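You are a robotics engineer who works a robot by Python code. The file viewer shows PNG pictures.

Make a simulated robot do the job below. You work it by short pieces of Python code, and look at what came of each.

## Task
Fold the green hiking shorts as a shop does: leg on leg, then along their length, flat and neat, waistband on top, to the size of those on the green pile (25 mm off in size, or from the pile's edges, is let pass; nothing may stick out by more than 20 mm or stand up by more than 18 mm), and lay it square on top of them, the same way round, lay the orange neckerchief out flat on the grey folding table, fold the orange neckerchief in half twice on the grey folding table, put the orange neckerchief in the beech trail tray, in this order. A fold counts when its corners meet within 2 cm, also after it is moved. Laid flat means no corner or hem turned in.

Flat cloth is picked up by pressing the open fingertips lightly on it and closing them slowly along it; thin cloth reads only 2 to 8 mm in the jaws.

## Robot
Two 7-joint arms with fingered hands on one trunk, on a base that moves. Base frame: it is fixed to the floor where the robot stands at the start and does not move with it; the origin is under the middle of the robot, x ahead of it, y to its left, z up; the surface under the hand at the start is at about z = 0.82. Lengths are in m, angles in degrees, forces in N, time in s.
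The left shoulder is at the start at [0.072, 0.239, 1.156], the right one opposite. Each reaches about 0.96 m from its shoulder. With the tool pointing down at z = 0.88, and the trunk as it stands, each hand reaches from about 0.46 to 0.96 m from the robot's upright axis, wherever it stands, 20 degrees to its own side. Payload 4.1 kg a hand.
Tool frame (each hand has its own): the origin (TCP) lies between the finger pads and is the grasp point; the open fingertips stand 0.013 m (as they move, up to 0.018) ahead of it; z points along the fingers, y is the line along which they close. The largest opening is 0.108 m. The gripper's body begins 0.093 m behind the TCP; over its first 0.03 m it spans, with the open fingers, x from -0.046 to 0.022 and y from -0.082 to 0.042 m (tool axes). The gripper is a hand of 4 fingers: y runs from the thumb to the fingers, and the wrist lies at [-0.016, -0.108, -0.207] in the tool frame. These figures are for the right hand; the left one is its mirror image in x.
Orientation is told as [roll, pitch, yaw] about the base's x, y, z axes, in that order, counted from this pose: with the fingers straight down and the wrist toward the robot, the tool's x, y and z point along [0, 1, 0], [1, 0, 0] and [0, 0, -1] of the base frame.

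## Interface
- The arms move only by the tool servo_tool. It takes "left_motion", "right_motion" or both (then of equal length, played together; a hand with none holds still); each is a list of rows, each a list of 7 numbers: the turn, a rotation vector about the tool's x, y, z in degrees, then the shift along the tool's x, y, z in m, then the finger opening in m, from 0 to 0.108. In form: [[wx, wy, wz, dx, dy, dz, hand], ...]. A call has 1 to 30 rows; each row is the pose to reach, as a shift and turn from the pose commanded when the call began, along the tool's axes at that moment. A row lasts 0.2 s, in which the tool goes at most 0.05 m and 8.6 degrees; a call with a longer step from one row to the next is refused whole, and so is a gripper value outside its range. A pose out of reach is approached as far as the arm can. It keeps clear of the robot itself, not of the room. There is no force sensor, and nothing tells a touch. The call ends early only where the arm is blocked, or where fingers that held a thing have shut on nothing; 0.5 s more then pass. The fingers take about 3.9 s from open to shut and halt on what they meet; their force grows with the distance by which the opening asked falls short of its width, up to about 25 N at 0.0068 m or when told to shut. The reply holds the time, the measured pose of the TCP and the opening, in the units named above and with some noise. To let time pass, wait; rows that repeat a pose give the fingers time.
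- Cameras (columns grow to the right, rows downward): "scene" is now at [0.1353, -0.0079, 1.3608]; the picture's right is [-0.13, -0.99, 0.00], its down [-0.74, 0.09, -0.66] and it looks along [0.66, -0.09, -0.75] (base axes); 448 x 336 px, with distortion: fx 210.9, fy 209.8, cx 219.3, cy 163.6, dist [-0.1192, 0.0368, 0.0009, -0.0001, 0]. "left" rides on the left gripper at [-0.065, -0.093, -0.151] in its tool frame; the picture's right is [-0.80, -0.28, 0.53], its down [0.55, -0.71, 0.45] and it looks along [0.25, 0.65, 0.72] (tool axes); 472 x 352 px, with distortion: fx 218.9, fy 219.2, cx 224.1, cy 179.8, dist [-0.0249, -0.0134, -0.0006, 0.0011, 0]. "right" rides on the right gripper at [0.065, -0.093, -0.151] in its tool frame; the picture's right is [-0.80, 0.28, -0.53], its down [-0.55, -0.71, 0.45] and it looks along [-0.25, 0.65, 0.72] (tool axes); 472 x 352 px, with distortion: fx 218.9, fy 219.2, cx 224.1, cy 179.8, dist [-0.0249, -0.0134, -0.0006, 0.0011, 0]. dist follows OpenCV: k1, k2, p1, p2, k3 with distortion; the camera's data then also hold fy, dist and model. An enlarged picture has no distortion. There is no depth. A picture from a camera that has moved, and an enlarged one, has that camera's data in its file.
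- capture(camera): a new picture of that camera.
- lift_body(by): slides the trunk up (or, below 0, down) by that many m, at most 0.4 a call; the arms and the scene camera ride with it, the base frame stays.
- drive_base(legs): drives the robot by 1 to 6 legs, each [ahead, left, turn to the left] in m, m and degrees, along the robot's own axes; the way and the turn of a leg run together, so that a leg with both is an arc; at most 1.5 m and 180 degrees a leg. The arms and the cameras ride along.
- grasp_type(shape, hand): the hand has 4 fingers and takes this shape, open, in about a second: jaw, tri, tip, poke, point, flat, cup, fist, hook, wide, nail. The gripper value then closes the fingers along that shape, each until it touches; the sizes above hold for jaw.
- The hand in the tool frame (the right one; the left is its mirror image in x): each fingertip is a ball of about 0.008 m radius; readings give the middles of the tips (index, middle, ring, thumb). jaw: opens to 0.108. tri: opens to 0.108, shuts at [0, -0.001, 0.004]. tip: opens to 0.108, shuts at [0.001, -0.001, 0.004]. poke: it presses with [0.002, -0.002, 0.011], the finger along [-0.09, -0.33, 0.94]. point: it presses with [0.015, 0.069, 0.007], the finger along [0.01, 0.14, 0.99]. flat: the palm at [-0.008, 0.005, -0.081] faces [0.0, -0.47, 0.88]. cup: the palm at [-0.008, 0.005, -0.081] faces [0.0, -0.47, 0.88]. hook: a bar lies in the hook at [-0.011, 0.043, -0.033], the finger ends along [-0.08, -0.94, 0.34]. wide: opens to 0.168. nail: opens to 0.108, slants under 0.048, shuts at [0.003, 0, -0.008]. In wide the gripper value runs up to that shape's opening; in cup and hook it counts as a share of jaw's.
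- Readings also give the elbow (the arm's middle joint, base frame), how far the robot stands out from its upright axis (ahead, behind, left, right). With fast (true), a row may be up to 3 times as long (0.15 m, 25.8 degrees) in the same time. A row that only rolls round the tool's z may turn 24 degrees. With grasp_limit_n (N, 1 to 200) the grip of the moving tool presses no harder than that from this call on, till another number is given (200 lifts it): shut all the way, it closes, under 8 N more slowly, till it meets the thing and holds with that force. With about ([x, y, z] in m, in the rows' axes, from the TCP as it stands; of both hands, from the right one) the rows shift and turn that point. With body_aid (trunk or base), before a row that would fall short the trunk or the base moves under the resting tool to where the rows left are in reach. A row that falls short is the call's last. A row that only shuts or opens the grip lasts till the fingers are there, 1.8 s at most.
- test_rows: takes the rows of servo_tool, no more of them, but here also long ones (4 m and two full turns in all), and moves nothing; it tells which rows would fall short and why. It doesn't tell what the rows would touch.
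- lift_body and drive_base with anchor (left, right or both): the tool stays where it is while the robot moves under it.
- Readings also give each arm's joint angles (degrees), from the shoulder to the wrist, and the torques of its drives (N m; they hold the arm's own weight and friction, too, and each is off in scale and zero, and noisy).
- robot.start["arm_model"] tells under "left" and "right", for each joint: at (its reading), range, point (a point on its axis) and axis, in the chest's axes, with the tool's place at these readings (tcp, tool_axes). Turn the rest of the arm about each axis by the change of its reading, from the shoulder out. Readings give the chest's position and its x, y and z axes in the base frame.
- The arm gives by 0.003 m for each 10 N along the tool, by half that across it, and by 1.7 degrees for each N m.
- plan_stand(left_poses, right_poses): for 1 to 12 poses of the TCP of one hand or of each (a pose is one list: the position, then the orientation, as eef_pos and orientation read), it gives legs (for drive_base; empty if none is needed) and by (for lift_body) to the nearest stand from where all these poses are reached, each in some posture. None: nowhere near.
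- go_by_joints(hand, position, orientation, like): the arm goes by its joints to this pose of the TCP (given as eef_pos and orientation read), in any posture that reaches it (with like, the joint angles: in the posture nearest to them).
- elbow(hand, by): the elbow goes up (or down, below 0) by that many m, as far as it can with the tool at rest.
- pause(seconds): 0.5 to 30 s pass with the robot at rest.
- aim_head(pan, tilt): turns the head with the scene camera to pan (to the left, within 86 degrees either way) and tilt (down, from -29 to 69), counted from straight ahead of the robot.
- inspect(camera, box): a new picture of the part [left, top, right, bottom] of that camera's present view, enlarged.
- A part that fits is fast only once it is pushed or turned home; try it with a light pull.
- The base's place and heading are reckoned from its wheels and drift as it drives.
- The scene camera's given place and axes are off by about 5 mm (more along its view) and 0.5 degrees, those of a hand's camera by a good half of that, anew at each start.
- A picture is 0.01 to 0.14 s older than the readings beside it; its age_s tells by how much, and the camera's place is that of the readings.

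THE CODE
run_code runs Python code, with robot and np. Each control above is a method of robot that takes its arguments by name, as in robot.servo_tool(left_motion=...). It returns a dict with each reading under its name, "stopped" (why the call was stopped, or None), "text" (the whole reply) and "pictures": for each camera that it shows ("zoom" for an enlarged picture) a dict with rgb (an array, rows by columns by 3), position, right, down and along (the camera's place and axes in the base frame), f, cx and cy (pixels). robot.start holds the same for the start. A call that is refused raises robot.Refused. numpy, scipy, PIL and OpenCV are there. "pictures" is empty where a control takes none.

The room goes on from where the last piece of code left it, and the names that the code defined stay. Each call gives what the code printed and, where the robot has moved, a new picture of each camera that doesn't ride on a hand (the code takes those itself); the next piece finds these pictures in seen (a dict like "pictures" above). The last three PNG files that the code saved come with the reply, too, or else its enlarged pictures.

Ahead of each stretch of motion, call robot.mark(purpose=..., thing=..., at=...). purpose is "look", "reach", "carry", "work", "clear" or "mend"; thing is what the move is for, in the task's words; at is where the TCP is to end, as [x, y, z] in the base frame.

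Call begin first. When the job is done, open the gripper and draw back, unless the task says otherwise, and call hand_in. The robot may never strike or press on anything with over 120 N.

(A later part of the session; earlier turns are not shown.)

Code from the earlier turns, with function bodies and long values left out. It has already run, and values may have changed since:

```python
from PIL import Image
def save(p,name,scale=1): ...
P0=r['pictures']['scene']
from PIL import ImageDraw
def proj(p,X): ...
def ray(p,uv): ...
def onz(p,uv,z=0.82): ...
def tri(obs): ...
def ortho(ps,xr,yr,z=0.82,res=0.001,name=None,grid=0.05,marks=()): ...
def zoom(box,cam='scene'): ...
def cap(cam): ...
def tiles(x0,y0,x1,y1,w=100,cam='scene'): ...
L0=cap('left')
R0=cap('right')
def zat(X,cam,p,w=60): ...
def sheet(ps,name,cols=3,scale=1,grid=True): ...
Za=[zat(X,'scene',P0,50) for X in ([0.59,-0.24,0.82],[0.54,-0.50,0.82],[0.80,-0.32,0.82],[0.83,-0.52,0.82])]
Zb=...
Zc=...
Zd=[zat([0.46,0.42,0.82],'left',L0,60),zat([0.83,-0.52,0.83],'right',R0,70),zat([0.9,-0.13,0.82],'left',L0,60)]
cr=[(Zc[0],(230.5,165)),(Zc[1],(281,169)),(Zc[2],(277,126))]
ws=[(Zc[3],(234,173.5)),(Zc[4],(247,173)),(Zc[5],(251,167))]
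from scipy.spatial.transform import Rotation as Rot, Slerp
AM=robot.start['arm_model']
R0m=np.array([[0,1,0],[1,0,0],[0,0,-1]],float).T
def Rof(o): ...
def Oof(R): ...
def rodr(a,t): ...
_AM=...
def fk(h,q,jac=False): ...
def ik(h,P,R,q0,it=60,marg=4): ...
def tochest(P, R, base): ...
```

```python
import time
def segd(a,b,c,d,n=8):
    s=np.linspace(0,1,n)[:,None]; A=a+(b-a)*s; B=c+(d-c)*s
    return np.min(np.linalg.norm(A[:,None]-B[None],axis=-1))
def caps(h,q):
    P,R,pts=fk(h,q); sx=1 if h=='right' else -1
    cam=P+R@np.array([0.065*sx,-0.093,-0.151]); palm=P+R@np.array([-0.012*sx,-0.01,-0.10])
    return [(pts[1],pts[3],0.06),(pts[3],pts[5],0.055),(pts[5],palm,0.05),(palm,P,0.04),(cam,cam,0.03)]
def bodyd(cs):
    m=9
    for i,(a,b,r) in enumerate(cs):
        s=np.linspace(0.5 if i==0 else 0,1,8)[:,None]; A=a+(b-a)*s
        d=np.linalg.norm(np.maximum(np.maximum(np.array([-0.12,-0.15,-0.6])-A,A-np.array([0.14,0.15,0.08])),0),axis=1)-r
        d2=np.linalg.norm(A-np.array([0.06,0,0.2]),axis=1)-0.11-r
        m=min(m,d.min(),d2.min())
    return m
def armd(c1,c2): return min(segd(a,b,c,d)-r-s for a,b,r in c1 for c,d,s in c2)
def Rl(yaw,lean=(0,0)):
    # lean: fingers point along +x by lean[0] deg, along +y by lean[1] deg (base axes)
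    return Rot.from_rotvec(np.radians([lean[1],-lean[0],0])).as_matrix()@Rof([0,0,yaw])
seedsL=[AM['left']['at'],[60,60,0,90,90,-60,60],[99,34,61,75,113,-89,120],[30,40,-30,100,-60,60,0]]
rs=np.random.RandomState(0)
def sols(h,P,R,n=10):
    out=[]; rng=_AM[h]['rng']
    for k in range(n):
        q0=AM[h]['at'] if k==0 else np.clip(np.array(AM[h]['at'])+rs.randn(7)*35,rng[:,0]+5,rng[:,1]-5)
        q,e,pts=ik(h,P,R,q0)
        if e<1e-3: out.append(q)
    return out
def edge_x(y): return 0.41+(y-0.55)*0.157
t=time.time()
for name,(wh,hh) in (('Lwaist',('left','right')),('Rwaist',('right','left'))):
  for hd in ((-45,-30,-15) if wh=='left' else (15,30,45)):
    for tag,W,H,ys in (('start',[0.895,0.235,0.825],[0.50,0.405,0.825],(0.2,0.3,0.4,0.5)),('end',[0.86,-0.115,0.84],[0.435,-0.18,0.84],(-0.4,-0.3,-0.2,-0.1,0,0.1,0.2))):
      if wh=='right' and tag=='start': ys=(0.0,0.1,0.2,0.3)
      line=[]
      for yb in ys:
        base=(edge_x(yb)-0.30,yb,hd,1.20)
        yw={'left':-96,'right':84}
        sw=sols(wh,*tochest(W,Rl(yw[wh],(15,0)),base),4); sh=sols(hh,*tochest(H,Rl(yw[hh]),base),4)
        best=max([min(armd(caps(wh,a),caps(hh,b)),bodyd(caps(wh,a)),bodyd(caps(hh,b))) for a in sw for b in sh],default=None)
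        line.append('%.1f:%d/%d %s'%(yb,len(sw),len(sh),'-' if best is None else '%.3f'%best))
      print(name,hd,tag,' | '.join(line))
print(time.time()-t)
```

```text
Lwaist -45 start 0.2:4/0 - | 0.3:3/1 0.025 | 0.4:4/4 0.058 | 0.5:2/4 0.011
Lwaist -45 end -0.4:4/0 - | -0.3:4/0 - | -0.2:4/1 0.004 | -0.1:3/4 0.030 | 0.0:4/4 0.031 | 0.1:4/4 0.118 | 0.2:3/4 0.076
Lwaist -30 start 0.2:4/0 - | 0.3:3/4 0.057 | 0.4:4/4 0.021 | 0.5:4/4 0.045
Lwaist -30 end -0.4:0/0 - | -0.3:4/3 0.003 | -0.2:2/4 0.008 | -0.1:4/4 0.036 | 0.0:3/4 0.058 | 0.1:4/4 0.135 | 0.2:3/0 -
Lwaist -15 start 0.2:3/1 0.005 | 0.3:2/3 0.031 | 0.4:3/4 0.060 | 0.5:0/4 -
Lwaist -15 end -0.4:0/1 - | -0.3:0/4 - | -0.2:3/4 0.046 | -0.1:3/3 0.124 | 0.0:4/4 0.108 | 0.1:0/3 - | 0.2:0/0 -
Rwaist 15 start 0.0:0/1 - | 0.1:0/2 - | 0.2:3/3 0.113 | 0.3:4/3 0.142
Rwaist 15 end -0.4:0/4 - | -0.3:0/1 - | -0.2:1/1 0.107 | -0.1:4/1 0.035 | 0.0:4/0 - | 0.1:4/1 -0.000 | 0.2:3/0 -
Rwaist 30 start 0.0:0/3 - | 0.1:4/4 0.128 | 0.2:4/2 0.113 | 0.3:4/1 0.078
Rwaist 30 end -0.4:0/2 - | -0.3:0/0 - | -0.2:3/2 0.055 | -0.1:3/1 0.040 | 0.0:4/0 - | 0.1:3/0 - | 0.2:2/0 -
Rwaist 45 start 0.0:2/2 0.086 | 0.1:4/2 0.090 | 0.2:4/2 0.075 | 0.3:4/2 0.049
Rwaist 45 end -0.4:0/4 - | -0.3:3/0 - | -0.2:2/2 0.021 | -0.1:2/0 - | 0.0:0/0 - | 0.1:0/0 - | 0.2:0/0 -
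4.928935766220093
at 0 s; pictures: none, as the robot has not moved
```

```python
print('legs',onz(P0,(96,281),0),onz(P0,(303,293),0),'base front',[onz(P0,(u,v),z) for u,v in((190,307),(238,301)) for z in (0.2,0.4,0.7)])
print('edge',onz(P0,(5,238.5),0.817),onz(P0,(220,251),0.817),onz(P0,(415,254),0.817),onz(P0,(341,106),0.817))
ZT=0.817
def rows_from(P0_,R0_,seq):
    return [list(Rot.from_matrix(R0_.T@R).as_rotvec(degrees=True))+list(R0_.T@(np.array(P)-P0_))+[float(w)] for P,R,w in seq]
ST=dict(robot.start)
def pose(h,r=None):
    r=r or ST
    return np.array(r[h+'_eef_pos']),Rof(r[h+'_orientation'])
def Rz(a): return Rot.from_euler('z',a,degrees=True).as_matrix()
def virt(seq,base,dz=0):
    b=ST['robot x, y, heading']; M=Rz(b[2]-base[2])
    return [(M@(np.array(P)-[base[0],base[1],dz])+[b[0],b[1],0],M@R,w) for P,R,w in seq]
def test(L=None,R=None):
    kw={}
    if L: kw['left_motion']=rows_from(*pose('left'),L)
    if R: kw['right_motion']=rows_from(*pose('right'),R)
    r=robot.test_rows(**kw); return r['text'] if isinstance(r,dict) else r
SC=np.array([0.617,0.092,ZT]); SA=-6.4
def S(u,v,h=0): return SC+Rz(SA)@np.array([u,v,h])
def SR(yaw,lean=(0,0)): return Rz(SA)@Rl(yaw,lean)
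B1=(0.08,0.30,-35); B2=(0.053,0.06,-35)
L1=[(S(0.27,0.175,0.12),SR(-90),0.045),(S(0.27,0.175,0.016),SR(-90),0.045),(S(0.27,0.12,0.12),SR(-90,(10,0)),0.045)]
R1=[(S(-0.16,0.30,0.12),SR(90),0.045),(S(-0.16,0.30,0.016),SR(90),0.045),(S(-0.16,0.12,0.24),SR(90,(0,10)),0.045)]
L2=[(S(0.27,-0.12,0.12),SR(-90,(10,0)),0.045),(S(0.27,-0.175,0.03),SR(-90,(15,30)),0.045)]
R2=[(S(-0.16,-0.12,0.24),SR(90,(0,10)),0.045),(S(-0.16,-0.30,0.03),SR(90,(0,35)),0.045)]
for dz in (0,0.05,0.1,-0.05):
    print(dz,test(virt(L1,B1,dz)+virt(L2,B2,dz),virt(R1,B1,dz)+virt(R2,B2,dz)))
```

```text
legs [0.4832 0.6935 0.    ] [ 0.2711 -0.5181  0.    ] base front [array([0.269 , 0.1118, 0.2   ]), array([0.246 , 0.0912, 0.4   ]), array([0.2114, 0.0603, 0.7   ]), array([ 0.2658, -0.1182,  0.2   ]), array([ 0.2433, -0.0992,  0.4   ]), array([ 0.2096, -0.0707,  0.7   ])]
edge [0.4098 0.5631 0.817 ] [ 0.3157 -0.0344  0.817 ] [ 0.225  -0.5494  0.817 ] [ 0.912  -0.7077  0.817 ]
0 right hand would fall short: row 1, 2, 3, 4, 5 (row 1: joint 7 at its end (1 is at the shoulder); short by 0.116 m and 26.0 degrees; another posture of the arm reaches the last pose; with body_aid the robot looks for a place from which the rows are in reach)
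left fingertips at the last pose, as now bent (base frame): [[0.787, 0.279, 0.813], [0.805, 0.286, 0.817], [0.821, 0.291, 0.825], [0.744, 0.373, 0.879]]
right fingertips at the last pose, as now bent (base frame): [[0.416, 0.051, 0.879], [0.432, 0.061, 0.88], [0.449, 0.068, 0.883], [0.478, -0.03, 0.811]]
0.05 right hand would fall short: row 1, 2, 3, 4, 5 (row 1: joint 7 at its end (1 is at the shoulder); short by 0.11 m and 24.0 degrees; another posture of the arm reaches the last pose; with body_aid the robot looks for a place from which the rows are in reach)
left fingertips at the last pose, as now bent (base frame): [[0.788, 0.279, 0.763], [0.805, 0.286, 0.767], [0.821, 0.291, 0.775], [0.744, 0.373, 0.829]]
right fingertips at the last pose, as now bent (base frame): [[0.416, 0.051, 0.829], [0.432, 0.061, 0.83], [0.449, 0.068, 0.833], [0.478, -0.03, 0.761]]
0.1 right hand would fall short: row 1, 2, 3, 4, 5 (row 1: joint 7 at its end (1 is at the shoulder); short by 0.116 m and 24.0 degrees; another posture of the arm reaches the last pose; with body_aid the robot looks for a place from which the rows are in reach)
left fingertips at the last pose, as now bent (base frame): [[0.788, 0.279, 0.713], [0.805, 0.286, 0.717], [0.821, 0.291, 0.725], [0.744, 0.373, 0.779]]
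right fingertips at the last pose, as now bent (base frame): [[0.416, 0.051, 0.779], [0.432, 0.061, 0.78], [0.449, 0.068, 0.783], [0.479, -0.03, 0.711]]
-0.05 right hand would fall short: row 1, 2, 3, 4, 5 (row 1: joint 7 at its end (1 is at the shoulder); short by 0.114 m and 26.0 degrees; another posture of the arm reaches the last pose; with body_aid the robot looks for a place from which the rows are in reach)
left fingertips at the last pose, as now bent (base frame): [[0.787, 0.279, 0.863], [0.805, 0.286, 0.867], [0.821, 0.291, 0.875], [0.744, 0.373, 0.929]]
right fingertips at the last pose, as now bent (base frame): [[0.416, 0.051, 0.929], [0.432, 0.061, 0.93], [0.449, 0.068, 0.933], [0.478, -0.03, 0.861]]
at 0 s; pictures: scene
```

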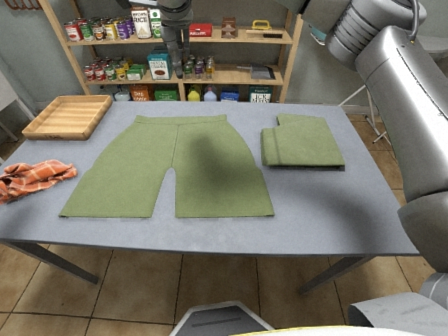

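```python
def interp(seq,start,dp=0.03,da=6):
    out=[]; P,R,w=start
    for P1,R1_,w1 in seq:
        rv=Rot.from_matrix(R.T@R1_).as_rotvec(); n=int(max(1,np.ceil(np.linalg.norm(P1-P)/dp),np.ceil(np.degrees(np.linalg.norm(rv))/da)))
        for k in range(1,n+1):
            s=k/n; out.append((P+(P1-P)*s,R@Rot.from_rotvec(rv*s).as_matrix(),w+(w1-w)*s))
        P,R,w=P1,R1_,w1
    return out
for yw in (90,-90):
  for B in (B1,(0.08,0.35,-20)):
    P,R=tochest(S(-0.16,0.30,0.016),SR(yw),(*B,1.155))
    ss=sols('right',P,R,14); print(yw,B,P)
    for q in ss: print('  ',np.round(q),np.round(fk('right',q)[2][3],2),'%.3f'%bodyd(caps('right',q)))
R1b=[(S(-0.16,0.30,0.12),SR(-90),0.045),(S(-0.16,0.30,0.016),SR(-90),0.045),(S(-0.16,0.12,0.24),SR(-90,(0,15)),0.045)]
R2b=[(S(-0.16,-0.12,0.24),SR(-90,(0,15)),0.045),(S(-0.16,-0.30,0.03),SR(-90,(0,50)),0.045)]
for dz in (0,0.1):
    print(dz,test(virt(L1,B1,dz)+virt(L2,B2,dz),virt(R1b,B1,dz)+virt(R2b,B2,dz)))
```

```text
90 (0.08, 0.3, -35) [ 0.2701  0.3224 -0.317 ]
   [ 116.   -7. -117.   95.   17.    6.   85.] [ 0.39 -0.02  0.11] 0.040
   [ 141.  -19. -118.   81. -127.  -24. -106.] [0.27 0.07 0.17] -0.015
   [ 140.  -18. -116.   81. -131.  -22. -104.] [0.28 0.07 0.17] -0.013
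   [ 140.  -18. -116.   81. -131.  -22. -103.] [0.28 0.07 0.17] -0.012
   [ 139.  -18. -115.   82. -134.  -21. -102.] [0.29 0.06 0.17] -0.011
   [ 138.  -17. -115.   82. -135.  -20. -101.] [0.29 0.06 0.17] -0.010
   [ 117.   -7. -117.   96.   22.    5.   80.] [ 0.39 -0.02  0.11] 0.039
   [ 117.   -7. -116.   98.   34.    3.   69.] [ 0.39 -0.02  0.11] 0.038
   [ 140.  -18. -116.   81. -131.  -22. -103.] [0.28 0.07 0.17] -0.012
   [ 140.  -18. -116.   81. -131.  -22. -104.] [0.28 0.07 0.17] -0.013
   [ 139.  -18. -116.   82. -132.  -21. -103.] [0.28 0.07 0.17] -0.012
90 (0.08, 0.35, -20) [ 0.3618  0.1932 -0.317 ]
   [ 109.   14. -122.  107.   -9.   -1.  106.] [ 0.45 -0.15  0.11] 0.076
   [ 132.   -3. -131.   96. -105.  -21. -132.] [ 0.35 -0.02  0.2 ] 0.027
   [ 132.   -3. -131.   96. -106.  -21. -131.] [ 0.36 -0.02  0.2 ] 0.028
   [ 133.   -4. -132.   96. -104.  -22. -132.] [ 0.35 -0.01  0.2 ] 0.025
   [ 132.   -3. -131.   96. -106.  -21. -132.] [ 0.35 -0.02  0.2 ] 0.027
   [ 132.   -4. -132.   96. -105.  -22. -132.] [ 0.35 -0.02  0.2 ] 0.026
   [ 132.   -3. -131.   96. -106.  -21. -132.] [ 0.36 -0.02  0.2 ] 0.027
   [  94.   17. -101.   97.  -79.   25.  165.] [ 0.47 -0.2   0.04] 0.094
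   [ 132.   -3. -131.   96. -107.  -21. -131.] [ 0.36 -0.02  0.2 ] 0.028
   [ 127.    1. -124.   98. -121.  -12. -121.] [ 0.38 -0.05  0.19] 0.038
   [ 132.   -3. -130.   96. -107.  -20. -131.] [ 0.36 -0.02  0.2 ] 0.028
-90 (0.08, 0.3, -35) [ 0.2701  0.3224 -0.317 ]
-90 (0.08, 0.35, -20) [ 0.3618  0.1932 -0.317 ]
   [ 98. -14. -92.  67. -87. 107.  -6.] [ 0.4  -0.01  0.  ] 0.042
   [ 99. -14. -92.  67. -86. 106.  -6.] [ 0.4  -0.01  0.01] 0.042
   [ 95. -14. -89.  67. -91. 111.  -5.] [ 0.4  -0.01 -0.01] 0.043
   [104. -14. -97.  67. -79. 101.  -6.] [0.39 0.   0.03] 0.039
   [ 95. -14. -89.  67. -91. 111.  -5.] [ 0.4  -0.01 -0.01] 0.043
   [101. -14. -94.  67. -83. 104.  -6.] [ 0.39 -0.    0.01] 0.041
   [ 95. -14. -88.  67. -92. 111.  -5.] [ 0.4  -0.01 -0.02] 0.043
   [ 116.  -16. -109.   68.  -64.   90.  -10.] [0.37 0.03 0.08] 0.025
   [ 95. -14. -89.  67. -91. 110.  -5.] [ 0.4  -0.01 -0.01] 0.043
   [ 123.  -18. -116.   69.  -53.   82.  -14.] [0.34 0.04 0.11] 0.012
   [ 97. -14. -90.  67. -89. 109.  -5.] [ 0.4  -0.01 -0.01] 0.043
   [ 110.  -15. -103.   68.  -71.   95.   -8.] [0.38 0.01 0.06] 0.032
   [ 117.  -16. -110.   68.  -61.   88.  -11.] [0.36 0.03 0.09] 0.023
   [ 95. -14. -88.  67. -92. 111.  -5.] [ 0.4  -0.01 -0.02] 0.043
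0 right hand would fall short: row 1, 2, 3 (row 1: the arm would meet the robot's body; short by 0.198 m and 23.0 degrees; another posture of the arm reaches the last pose; with body_aid the robot looks for a place from which the rows are in reach)
left fingertips at the last pose, as now bent (base frame): [[0.787, 0.279, 0.813], [0.805, 0.286, 0.817], [0.821, 0.291, 0.825], [0.744, 0.373, 0.879]]
right fingertips at the last pose, as now bent (base frame): [[0.474, -0.018, 0.798], [0.458, -0.027, 0.797], [0.443, -0.039, 0.8], [0.423, 0.042, 0.893]]
0.1 right hand would fall short: row 1, 2, 3 (row 1: the arm would meet the robot's body; short by 0.208 m and 22.0 degrees; another posture of the arm reaches the last pose; with body_aid the robot looks for a place from which the rows are in reach)
left fingertips at the last pose, as now bent (base frame): [[0.788, 0.279, 0.713], [0.805, 0.286, 0.717], [0.821, 0.291, 0.725], [0.744, 0.373, 0.779]]
right fingertips at the last pose, as now bent (base frame): [[0.474, -0.018, 0.698], [0.458, -0.027, 0.697], [0.444, -0.039, 0.7], [0.423, 0.042, 0.793]]
at 0 s; pictures: scene
```

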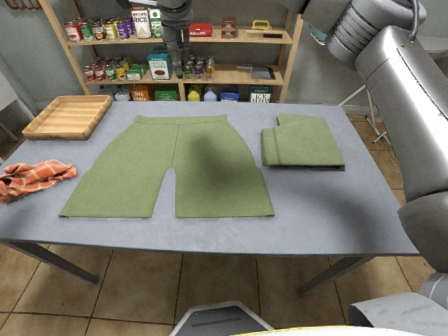

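```python
def short(t): return '\n'.join(l for l in t.split('\n') if 'fingertips' not in l)
for hd in (-15,-25):
  B1=(0.13,0.42,hd); B2=(0.096,0.12,hd)
  L1=[(S(0.27,0.175,0.12),SR(-90),0.045),(S(0.27,0.175,0.016),SR(-90),0.045),(S(0.27,0.15,0.08),SR(-90,(10,0)),0.045)]
  R1=[(S(-0.16,0.30,0.12),SR(90),0.045),(S(-0.16,0.30,0.016),SR(90),0.045),(S(-0.16,0.15,0.22),SR(90,(0,10)),0.045)]
  L2=[(S(0.27,-0.15,0.08),SR(-90,(10,0)),0.045),(S(0.27,-0.175,0.03),SR(-90,(15,30)),0.045)]
  R2=[(S(-0.16,-0.15,0.22),SR(90,(0,10)),0.045),(S(-0.16,-0.30,0.03),SR(90,(0,35)),0.045)]
  for dz in (-0.08,0,0.1):
    print(hd,dz,short(test(virt(L1,B1,dz)+virt(L2,B2,dz),virt(R1,B1,dz)+virt(R2,B2,dz))))
def track(h,seqs,q0,cz):
    q=np.array(q0); out=[]; prev=None
    for seq,B in seqs:
        sq=[(*tochest(P,R,(*B,cz)),w) for P,R,w in seq]
        if prev is None: prev=sq[0]
        for P,R,w in interp(sq,prev):
            q,e,_=ik(h,P,R,q); out.append((q.copy(),e))
        prev=sq[-1]
    return out
B1=(0.13,0.42,-25); B2=(0.096,0.12,-25)
P,R=tochest(R1[1][0],R1[1][1],(*B1,1.155))
for q0 in ([90,20,-100,100,100,-25,-15],[80,25,-90,100,110,-30,-30],[105,20,-115,110,20,-5,70],[60,30,-60,100,110,-50,-20],[90,20,-100,100,-80,25,-165]):
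    q,e,pts=ik('right',P,R,q0); print(np.round(q),round(e,4),pts[3],bodyd(caps('right',q)))
    tr=track('right',[(R1,B1),(R2,B2)],q,1.155); print('   ',[np.round(t[0]).tolist() for t in tr[::6]],max(t[1] for t in tr))
```

```text
-15 -0.08 right hand would fall short: row 1, 2, 3, 4, 5 (row 1: joint 7 at its end (1 is at the shoulder); short by 0.043 m and 12.0 degrees; another posture of the arm reaches the last pose; with body_aid the robot looks for a place from which the rows are in reach)
-15 0 left hand would fall short: row 5 (row 5: the arm is stretched; short by 0.005 m and 2.0 degrees; no clear posture reaches the last pose from here; it does with the base 0.1 m ahead and 0.0 to the left; it does with the tool turned by [6.0, -25.0, -15.0] degrees about the base axes; with body_aid the robot looks for a place from which the rows are in reach)
right hand would fall short: row 1, 2 (row 1: joint 7 at its end (1 is at the shoulder); short by 0.041 m and 10.0 degrees; another posture of the arm reaches the last pose; with body_aid the robot looks for a place from which the rows are in reach)
-15 0.1 left hand would fall short: row 2, 3, 5 (row 2: the arm is stretched; short by 0.081 m and 0.0 degrees; no clear posture reaches the last pose from here; it does with the base 0.1 m ahead and 0.0 to the left; it does with the tool turned by [-16.0, -20.0, -16.0] degrees about the base axes; with body_aid the robot looks for a place from which the rows are in reach)
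-25 -0.08 right hand would fall short: row 1, 2, 3, 4, 5 (row 1: joint 7 at its end (1 is at the shoulder); short by 0.079 m and 22.0 degrees; another posture of the arm reaches the last pose; with body_aid the robot looks for a place from which the rows are in reach)
-25 0 right hand would fall short: row 1, 2, 3, 4, 5 (row 1: joint 7 at its end (1 is at the shoulder); short by 0.081 m and 21.0 degrees; another posture of the arm reaches the last pose; with body_aid the robot looks for a place from which the rows are in reach)
-25 0.1 right hand would fall short: row 1, 2, 3 (row 1: joint 7 at its end (1 is at the shoulder); short by 0.074 m and 16.0 degrees; another posture of the arm reaches the last pose; with body_aid the robot looks for a place from which the rows are in reach)
[  90.   25. -104.  128.   53.  -30.   29.] 0.0 [ 0.4707 -0.2596  0.0227] 0.10973443107033604
    [[106.0, 30.0, -99.0, 134.0, 70.0, -25.0, 27.0], [96.0, 33.0, -104.0, 134.0, 58.0, -25.0, 26.0], [135.0, 47.0, -140.0, 138.0, 50.0, 21.0, 37.0], [114.0, 61.0, -142.0, 132.0, 30.0, 30.0, 33.0]] 0.0002417228202688472
[  89.   25. -103.  128.   54.  -31.   28.] 0.0 [ 0.4705 -0.2623  0.0165] 0.11048087018005825
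    [[104.0, 31.0, -98.0, 134.0, 71.0, -27.0, 26.0], [94.0, 34.0, -103.0, 134.0, 59.0, -26.0, 25.0], [135.0, 47.0, -140.0, 138.0, 51.0, 22.0, 36.0], [115.0, 60.0, -143.0, 132.0, 31.0, 30.0, 33.0]] 0.0002494521197823742
[ 105.   21. -122.  123.   17.  -10.   70.] 0.0002 [ 0.4615 -0.2061  0.1059] 0.09112248480633045
    [[121.0, 26.0, -120.0, 128.0, 24.0, -2.0, 74.0], [108.0, 29.0, -122.0, 128.0, 17.0, -6.0, 68.0], [124.0, 53.0, -131.0, 133.0, 16.0, 18.0, 67.0], [105.0, 65.0, -131.0, 129.0, 12.0, 28.0, 51.0]] 3.2532665761270636e-05
[ 70.  25. -84. 129.  61. -53.  11.] 0.0 [ 0.4475 -0.2935 -0.1037] 0.11143465384892434
    [[80.0, 27.0, -74.0, 134.0, 75.0, -56.0, 15.0], [72.0, 32.0, -80.0, 135.0, 68.0, -51.0, 9.0], [52.0, 32.0, -30.0, 140.0, 95.0, -85.0, -3.0], [32.0, 39.0, -18.0, 136.0, 104.0, -82.0, -28.0]] 0.00029321516925780264
[ 127.    5. -129.  106. -104.  -16. -146.] 0.0002 [ 0.3871 -0.0687  0.2027] 0.04235585748696785
    [[147.0, 8.0, -130.0, 111.0, -110.0, -28.0, -128.0], [132.0, 11.0, -131.0, 112.0, -107.0, -22.0, -144.0], [146.0, 31.0, -142.0, 119.0, -126.0, -40.0, -130.0], [126.0, 46.0, -143.0, 117.0, -137.0, -43.0, -140.0]] 0.00010527058609830933
at 0 s; pictures: scene
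```

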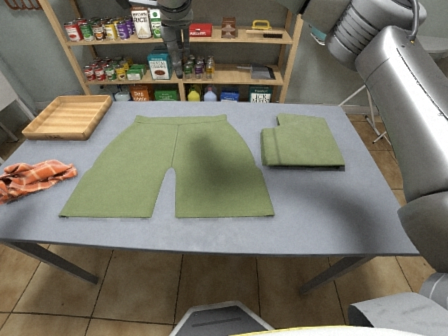

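```python
CMD={}
def upd(r,show=True):
    global ST
    ST=dict(r)
    if show:
        print('t',r['clock'],'stopped',r['stopped'],'base',r['robot x, y, heading'],'chest',r['chest position'])
        for h in('left','right'):
            print(' ',h,r[h+'_eef_pos'],r[h+'_orientation'],'w',r[h+'_width'],'q',r[h+'_joint angles'])
    return r
def leg_to(B):
    x,y,h=ST['robot x, y, heading']; d=(Rz(-h)@np.array([B[0]-x,B[1]-y,0]))[:2]; th=np.radians(B[2]-h)
    if abs(th)>1e-4:
        V=np.array([[np.sin(th),-(1-np.cos(th))],[1-np.cos(th),np.sin(th)]])/th; d=np.linalg.solve(V,d)
    return [float(d[0]),float(d[1]),float(np.degrees(th))]
def sync():
    for h in('left','right'): CMD[h]=(*pose(h),CMD[h][2] if h in CMD else 0.108)
B1=(0.12,0.41,-25)
robot.mark(purpose='reach',thing='green hiking shorts',at=list(S(0.27,0.175,0.016)))
print(leg_to(B1))
r=upd(robot.drive_base(legs=[leg_to(B1)])); sync()
print(r['text'])
```

```text
[0.02579518573171918, 0.42775967454197494, -24.9]
t 3.2 stopped None base [0.1115, 0.4042, -26.0] chest [0.1192, 0.4054, 1.1551]
  left [0.7598, 0.6025, 1.1207] [-0.2, 0.2, -25.9] w 0.1076 q [5.3, 91.6, 22.9, 129.6, 84.6, -82.7, 42.1]
  right [0.7481, 0.1332, 1.1396] [-0.2, 0.1, -25.9] w 0.1079 q [99.5, 33.9, -60.9, 74.8, -113.2, 89.7, -120.6]
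clock: 3.2
left_eef_pos: [0.7598, 0.6025, 1.1207]
left_orientation: [-0.2, 0.2, -25.9]
left_width: 0.1076
left_shape: jaw
left_fingertips: [[-0.0084, 0.0611, 0.0039], [0.0104, 0.0615, 0.0039], [0.0278, 0.062, -0.0005], [0.0075, -0.061, 0.0026]]
left_joint angles: [5.3, 91.6, 22.9, 129.6, 84.6, -82.7, 42.1]
left_joint torques: [10.83, 18.14, 9.41, -1.34, -1.17, 0.71, 0.12]
left_elbow: [0.484, 0.915, 1.181]
right_eef_pos: [0.7481, 0.1332, 1.1396]
right_orientation: [-0.2, 0.1, -25.9]
right_width: 0.1079
right_shape: jaw
right_fingertips: [[0.0091, 0.061, 0.0044], [-0.0105, 0.0617, 0.0038], [-0.0279, 0.0617, -0.0003], [-0.0065, -0.0609, 0.0017]]
right_joint angles: [99.5, 33.9, -60.9, 74.8, -113.2, 89.7, -120.6]
right_joint torques: [20.03, 10.96, 8.68, -2.12, 0.09, -0.45, 0.35]
right_elbow: [0.4, -0.055, 1.278]
trunk travel left (down, up): [-0.662, 0.278]
robot x, y, heading: [0.1115, 0.4042, -26.0]
stands out: [0.77, 0.29, 0.7, 0.36]
chest position: [0.1192, 0.4054, 1.1551]
chest axes: [[0.8994, -0.4371, -0.0038], [0.4371, 0.8994, -0.0025], [0.0045, 0.0006, 1.0]]
head pan, tilt: [-7.4, 48.3]
at 3 s; pictures: scene
```

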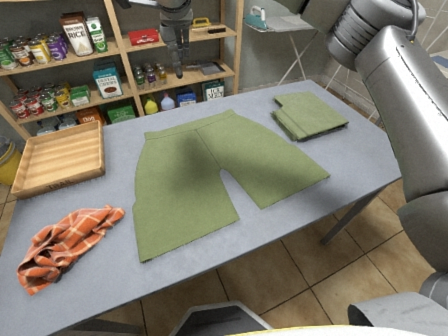

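```python
P1=cap('scene'); T1=tiles(0,80,370,310)
ortho([P1]+T1,(0.3,1.15),(-0.65,0.85),z=ZT+0.003,name='a.png',res=0.001)
L1p=cap('left'); R1p=cap('right')
ortho([R1p,L1p],(0.3,1.15),(-0.65,0.85),z=ZT+0.003,name='b.png',res=0.001)
Ze=[zat(X,'scene',P1,50) for X in ([0.617,0.092,0.82],[0.846,0.066,0.82],[0.465,0.43,0.82],[0.395,-0.2,0.82],[0.91,0.25,0.82],[0.6,0.55,0.82])]
sheet(Ze,'c.png',3,1)
```

```text
at 3 s; pictures: a.png, b.png, c.png
```

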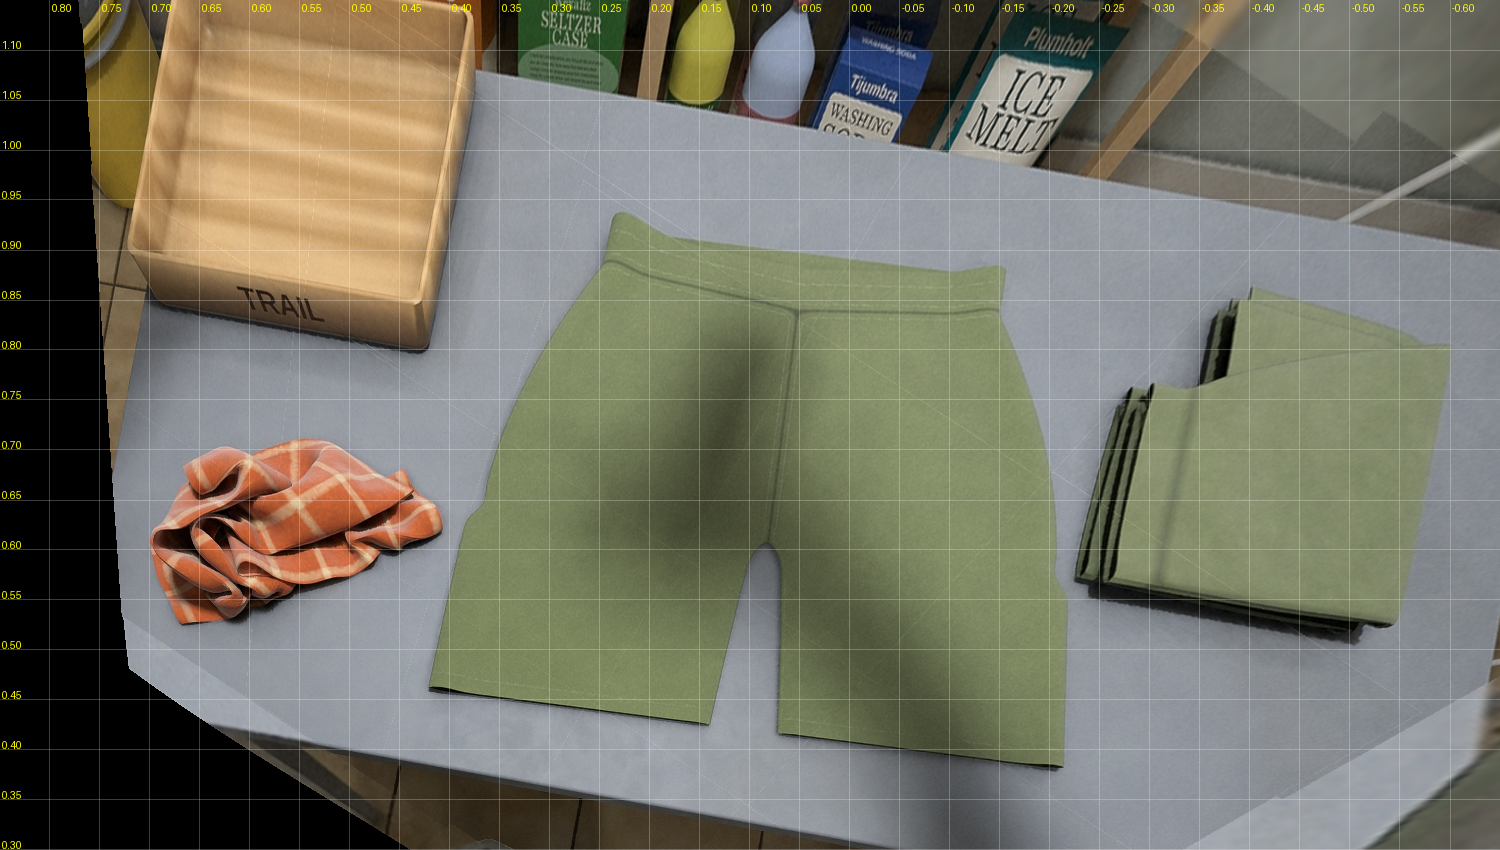

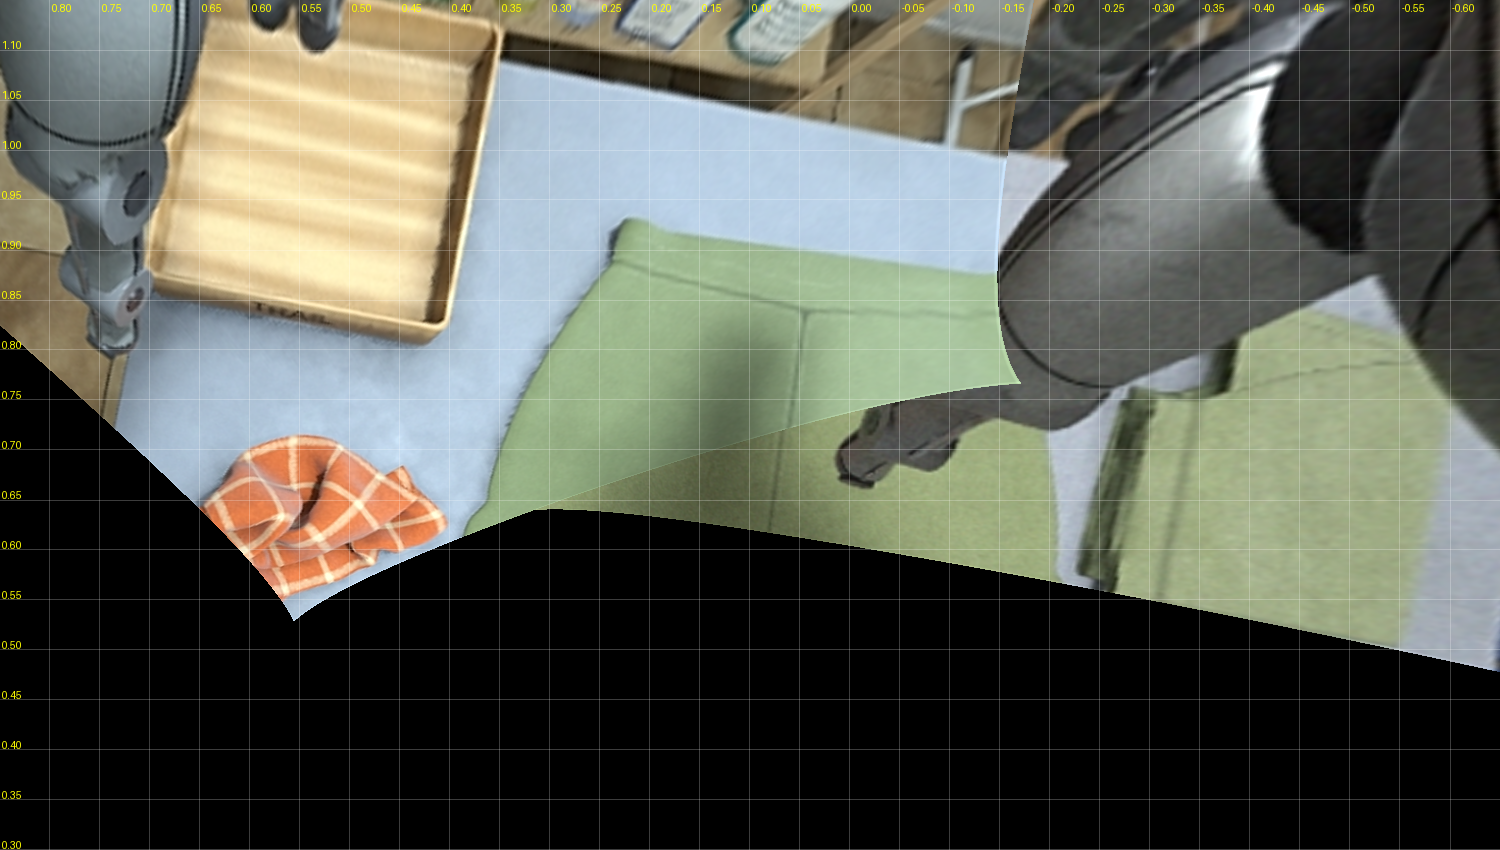

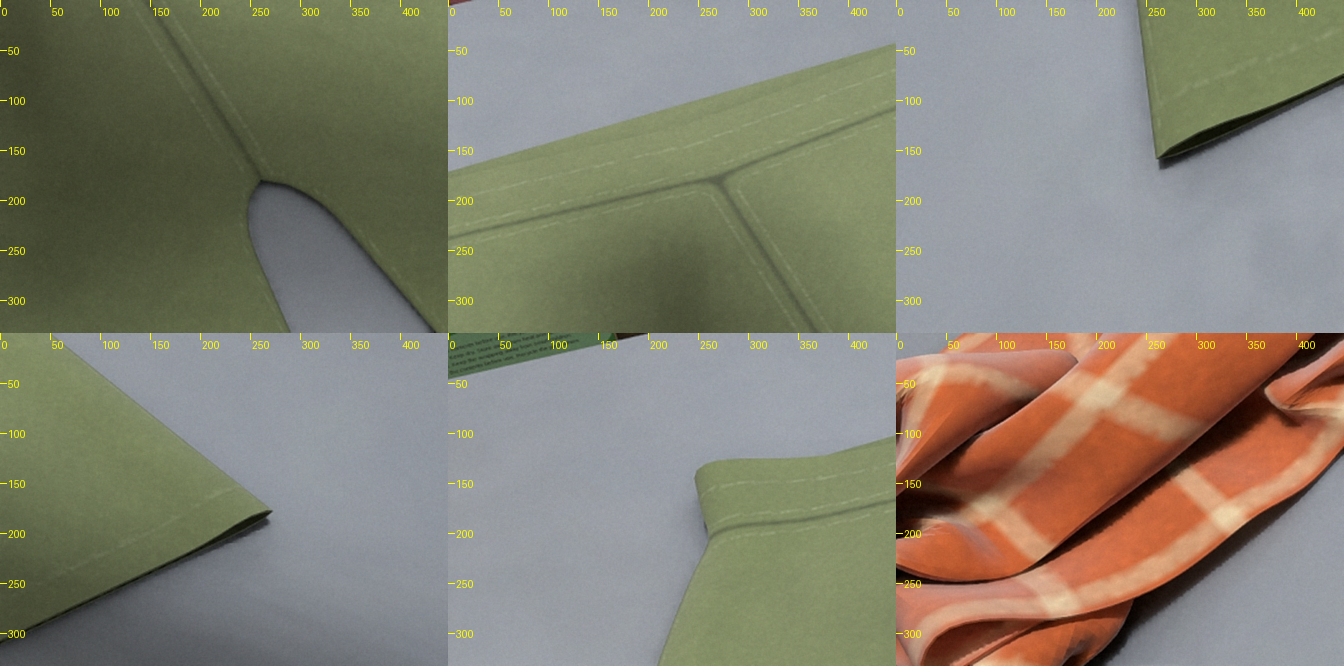

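```python
SC=np.array([0.607,0.083,ZT]); SA=-7.3
from scipy.interpolate import PchipInterpolator
def smooth(keys,start,n=None,dp=0.04,da=7.5,ease=True):
    """smooth path through key poses; returns n rows"""
    ks=[start]+list(keys)
    seg=[max(np.linalg.norm(b[0]-a[0])/dp,np.degrees(np.linalg.norm(Rot.from_matrix(a[1].T@b[1]).as_rotvec()))/da,abs(b[2]-a[2])/0.02,0.05) for a,b in zip(ks[:-1],ks[1:])]
    t=np.r_[0,np.cumsum(seg)]
    fp=PchipInterpolator(t,np.array([k[0] for k in ks])) if len(ks)>2 else (lambda s: ks[0][0]+(ks[1][0]-ks[0][0])*(s/t[-1]))
    sl=Slerp(t,Rot.from_matrix([k[1] for k in ks])); ws=[k[2] for k in ks]
    def gen(n):
        s=np.arange(1,n+1)/n
        if ease: s=s-0.35*np.sin(2*np.pi*s)/(2*np.pi)
        s=np.clip(s*t[-1],0,t[-1]); return [(np.array(fp(x)),sl(x).as_matrix(),float(np.interp(x,t,ws))) for x in s]
    m=n or int(max(1,np.ceil(t[-1]*(1.15 if ease else 1))))
    while True:
        out=gen(m); prev=[start]+out[:-1]
        if n or all(np.linalg.norm(a[0]-b[0])<0.0485 and np.degrees(np.linalg.norm(Rot.from_matrix(a[1].T@b[1]).as_rotvec()))<8.4 for a,b in zip(prev,out)): return out
        m+=1
def play(L=None,R=None,show=True,**kw):
    n=max(len(L or []),len(R or [])); seqs={h:(list(s)+[s[-1]]*(n-len(s))) for h,s in(('left',L),('right',R)) if s}
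    nch=int(np.ceil(n/30)); size=int(np.ceil(n/nch))
    for i in range(0,n,size):
        args={h+'_motion':rows_from(CMD[h][0],CMD[h][1],s[i:i+size]) for h,s in seqs.items()}
        r=robot.servo_tool(**args,**kw)
        for h,s in seqs.items(): CMD[h]=s[min(i+size,n)-1]
        upd(r,False)
        if r['stopped']:
            print('STOPPED',r['stopped']); print(r['text'])
            for h in seqs: CMD[h]=(*pose(h),CMD[h][2])
            break
    if show:
        upd(r)
        for h in seqs: print('  err',h,(np.array(r[h+'_eef_pos'])-CMD[h][0]).round(4),Rot.from_matrix(Rof(r[h+'_orientation'])@CMD[h][1].T).as_rotvec(degrees=True).round(1))
        extra=[l for l in r['text'].split('\n') if not l.startswith(('clock','left_','right_','trunk','robot x','stands','chest','head'))]
        if extra: print(extra)
    return r
def plan(L=None,R=None,n=None,**k):
    if n is None: n=max(len(smooth(s,CMD[h],**k)) for h,s in(('left',L),('right',R)) if s)
    return (smooth(L,CMD['left'],n,**k) if L else None, smooth(R,CMD['right'],n,**k) if R else None)
def tst(L=None,R=None):
    kw={}
    n=max(len(L or []),len(R or [])); idx=np.unique(np.linspace(0,n-1,min(n,30)).round().astype(int))
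    for h,s in(('left',L),('right',R)):
        if s: s=list(s)+[s[-1]]*(n-len(s)); kw[h+'_motion']=rows_from(CMD[h][0],CMD[h][1],[s[i] for i in idx])
    r=robot.test_rows(**kw); return short(r['text'])
def move(L=None,R=None,n=None,check=True,dp=0.04,da=7.5,ease=True,**kw):
    a,b=plan(L,R,n,dp=dp,da=da,ease=ease)
    if check:
        t=tst(a,b)
        if 'fall short' in t: print('NOT MOVED:',t); return None
    return play(a,b,**kw)
Ph=S(-0.165,0.30,0.16); Rh=SR(90)
q,e,_=ik('right',*tochest(Ph,Rh,(0.1145,0.404,-26,1.155)),[88,25,-95,128,62,-38,22]); print(q.round(),e)
robot.mark(purpose='reach',thing='green hiking shorts',at=list(S(-0.165,0.30,0.016)))
r=upd(robot.go_by_joints(hand='right',position=list(Ph),orientation=list(Oof(Rh)),like=list(map(float,q)))); sync()
Ra=cap('right')
Lk=[(S(0.22,0.24,0.16),SR(-75),0.06),(S(0.262,0.178,0.07),SR(-90),0.044)]
Rk=[(S(-0.165,0.296,0.07),SR(90),0.044)]
print(tst(*plan(Lk,Rk)))
save(Ra,'a.png',2)
```

```text
[102.  30. -86. 132.  82. -37.  20.] 8.049828518367062e-05
t 8.2 stopped None base [0.1115, 0.4042, -26.0] chest [0.1184, 0.4055, 1.1548]
  left [0.7594, 0.6019, 1.1212] [-0.1, 0.2, -25.9] w 0.1076 q [5.5, 91.8, 22.6, 129.5, 84.6, -82.6, 42.1]
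  right [0.4815, 0.4017, 0.977] [0.1, -0.1, 82.9] w 0.1079 q [100.0, 30.5, -85.1, 133.0, 80.9, -37.9, 19.8]
every row is in reach
at 8 s; pictures: scene, a.png
```

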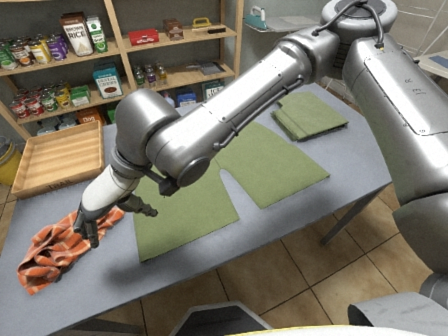

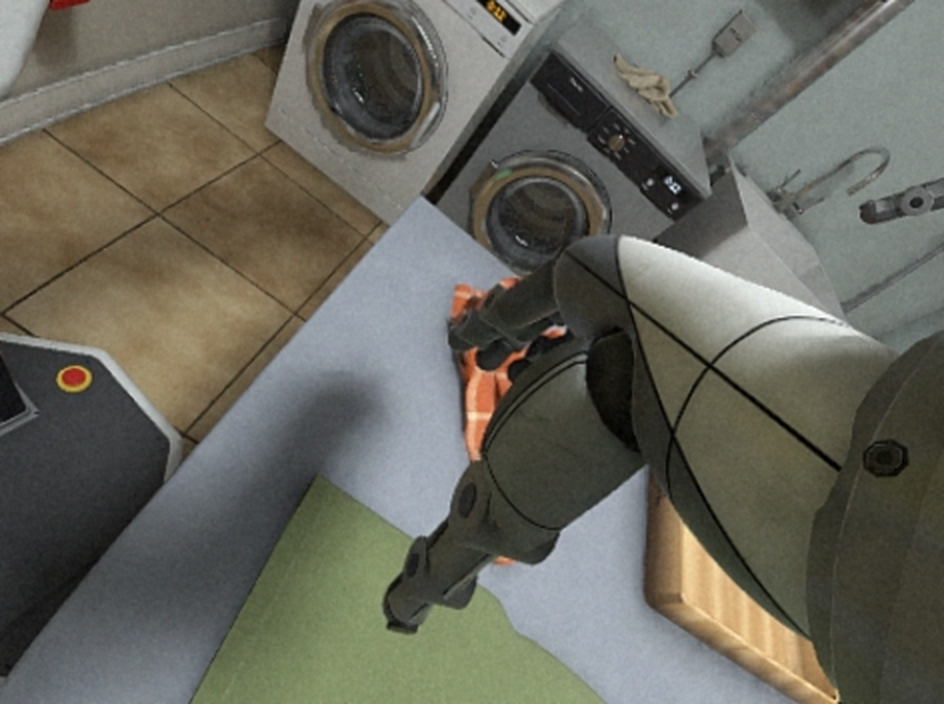

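```python
Zf=[zat([0.461,0.421,0.82],'right',Ra,60)]
r=move(Lk,Rk)
Rb=cap('right'); Lb=cap('left'); P2=cap('scene')
Zf+=[zat([0.461,0.421,0.82],'right',Rb,60),zat([0.839,0.052,0.82],'left',Lb,60),zat([0.9,0.24,0.83],'left',Lb,100),zat([0.48,0.40,0.87],'scene',P2,60),zat([0.89,0.23,0.86],'scene',P2,60)]
sheet(Zf,'a.png',3,1); sheet([Lb,Rb],'b.png',2,1.6)
print(ST['left_fingertips'],ST['right_fingertips'])
```

```text
t 11.7 stopped None base [0.1115, 0.4042, -26.0] chest [0.1194, 0.4039, 1.1557]
  left [0.8891, 0.2266, 0.8871] [0.0, 0.0, -97.3] w 0.0455 q [62.4, 37.4, -39.8, 68.4, 86.7, -74.2, -39.4]
  right [0.4814, 0.3979, 0.8872] [-0.1, 0.3, 82.5] w 0.0442 q [89.0, 26.2, -92.5, 130.9, 63.6, -39.3, 23.2]
  err left [-0.0004  0.0003  0.0001] [ 0.  0. -0.]
  err right [0.0005 0.0003 0.0002] [-0.3 -0.1 -0.2]
["left joints allow a turn about the tool's z of: [30.0, -180.0]", "right joints allow a turn about the tool's z of: [130.0, -140.0]"]
[[-0.0074, 0.03, 0.0038], [0.0093, 0.03, 0.0048], [0.0266, 0.0296, -0.0007], [0.0019, -0.0298, 0.003]] [[0.0081, 0.0284, 0.004], [-0.0097, 0.0289, 0.0037], [-0.0264, 0.031, 0.0002], [-0.0019, -0.029, 0.003]]
at 12 s; pictures: scene, a.png, b.png
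```

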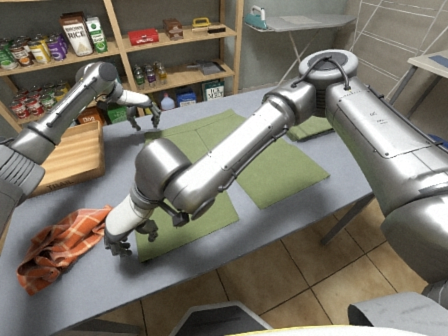

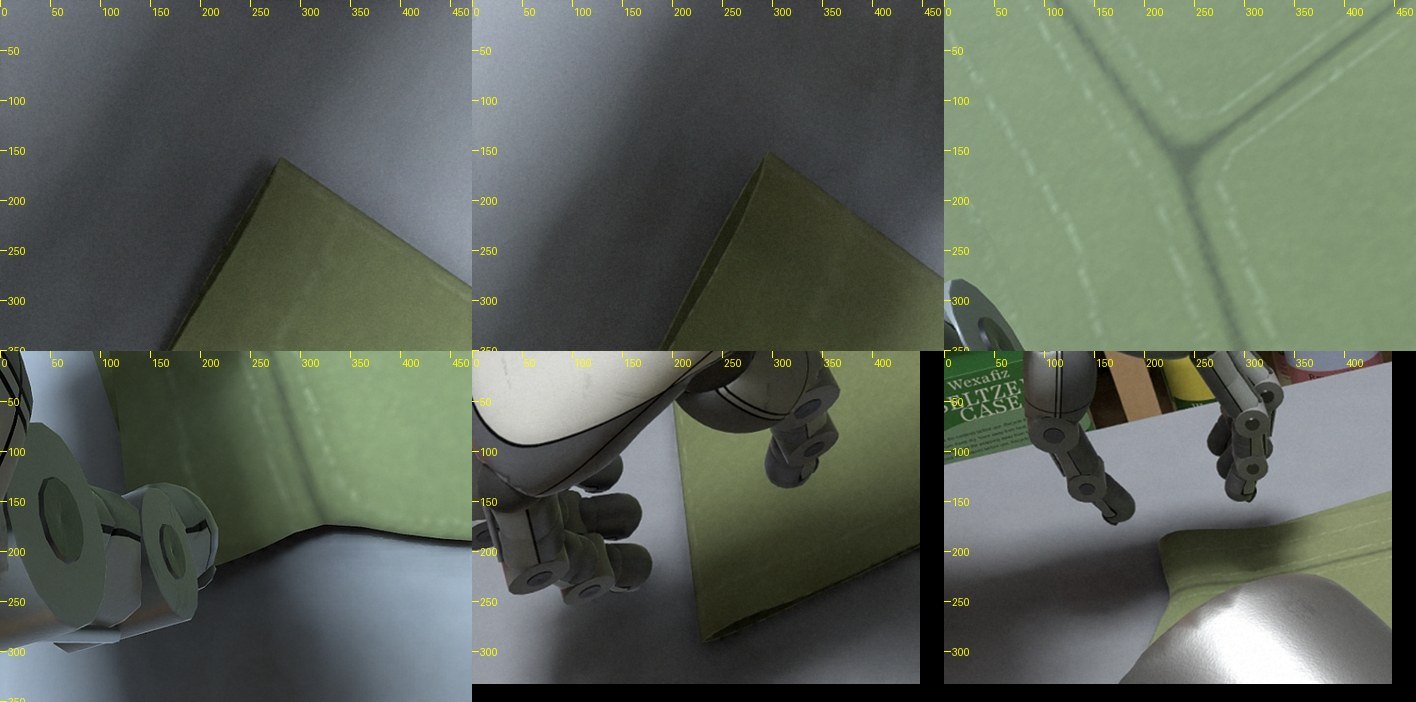

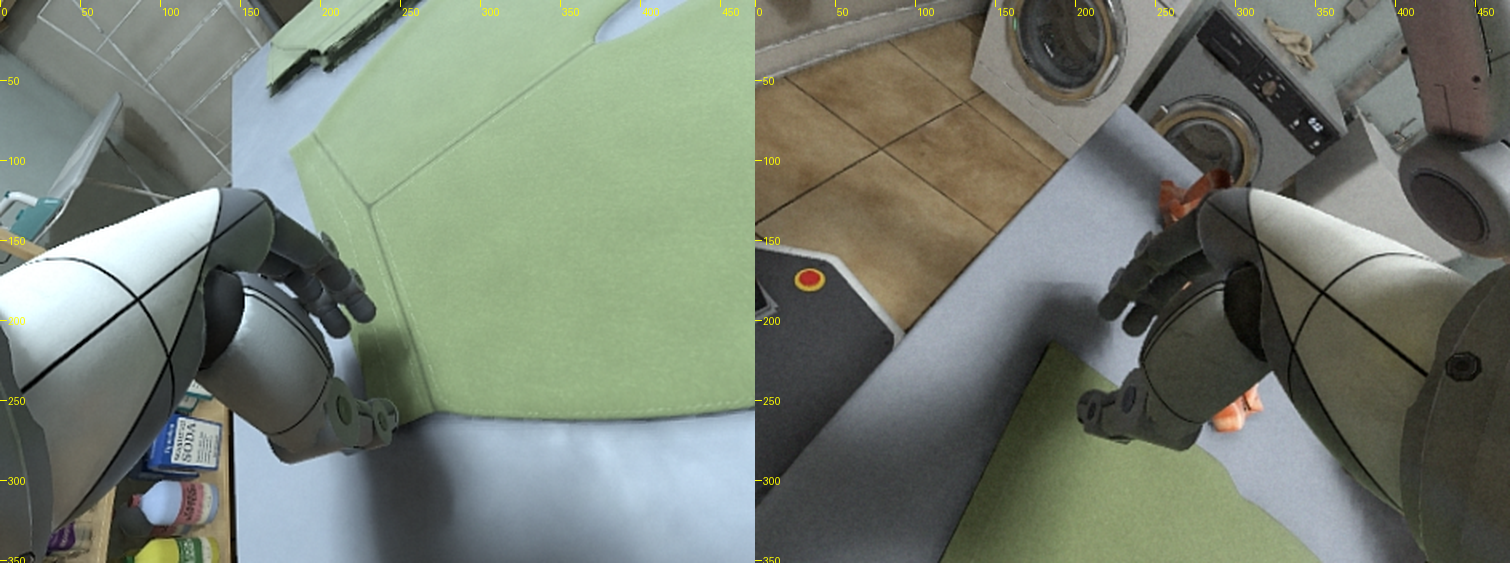

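```python
Zg=[zat([0.607,0.083,0.82],'left',Lb,60),zat([0.85,-0.37,0.835],'left',Lb,80)]
def tips(h,r=None):
    r=r or ST; P,R=pose(h,r); return np.array([P+R@np.array(t) for t in r[h+'_fingertips']])
def drawpts(p,pts,rad=0.008):
    q=dict(p); im=Image.fromarray(p['rgb'].copy()); d=ImageDraw.Draw(im)
    for X in pts:
        u,v=proj(p,X); rr=max(2,rad*p['f']/((np.array(X)-p['position'])@p['along'])); d.ellipse([u-rr,v-rr,u+rr,v+rr],outline=(255,0,0))
    q['rgb']=np.array(im); return q
Zh=[zat(tips('right').mean(0),'scene',P2,50),zat(tips('left').mean(0),'scene',P2,40),zat(tips('right').mean(0),'right',Rb,120),zat(tips('left').mean(0),'left',Lb,120)]
sheet(Zg,'a.png',2,1.5)
sheet([drawpts(z,tips(h)) for z,h in zip(Zh,('right','left','right','left'))],'b.png',2,1.5)
```

```text
at 12 s; pictures: a.png, b.png
```

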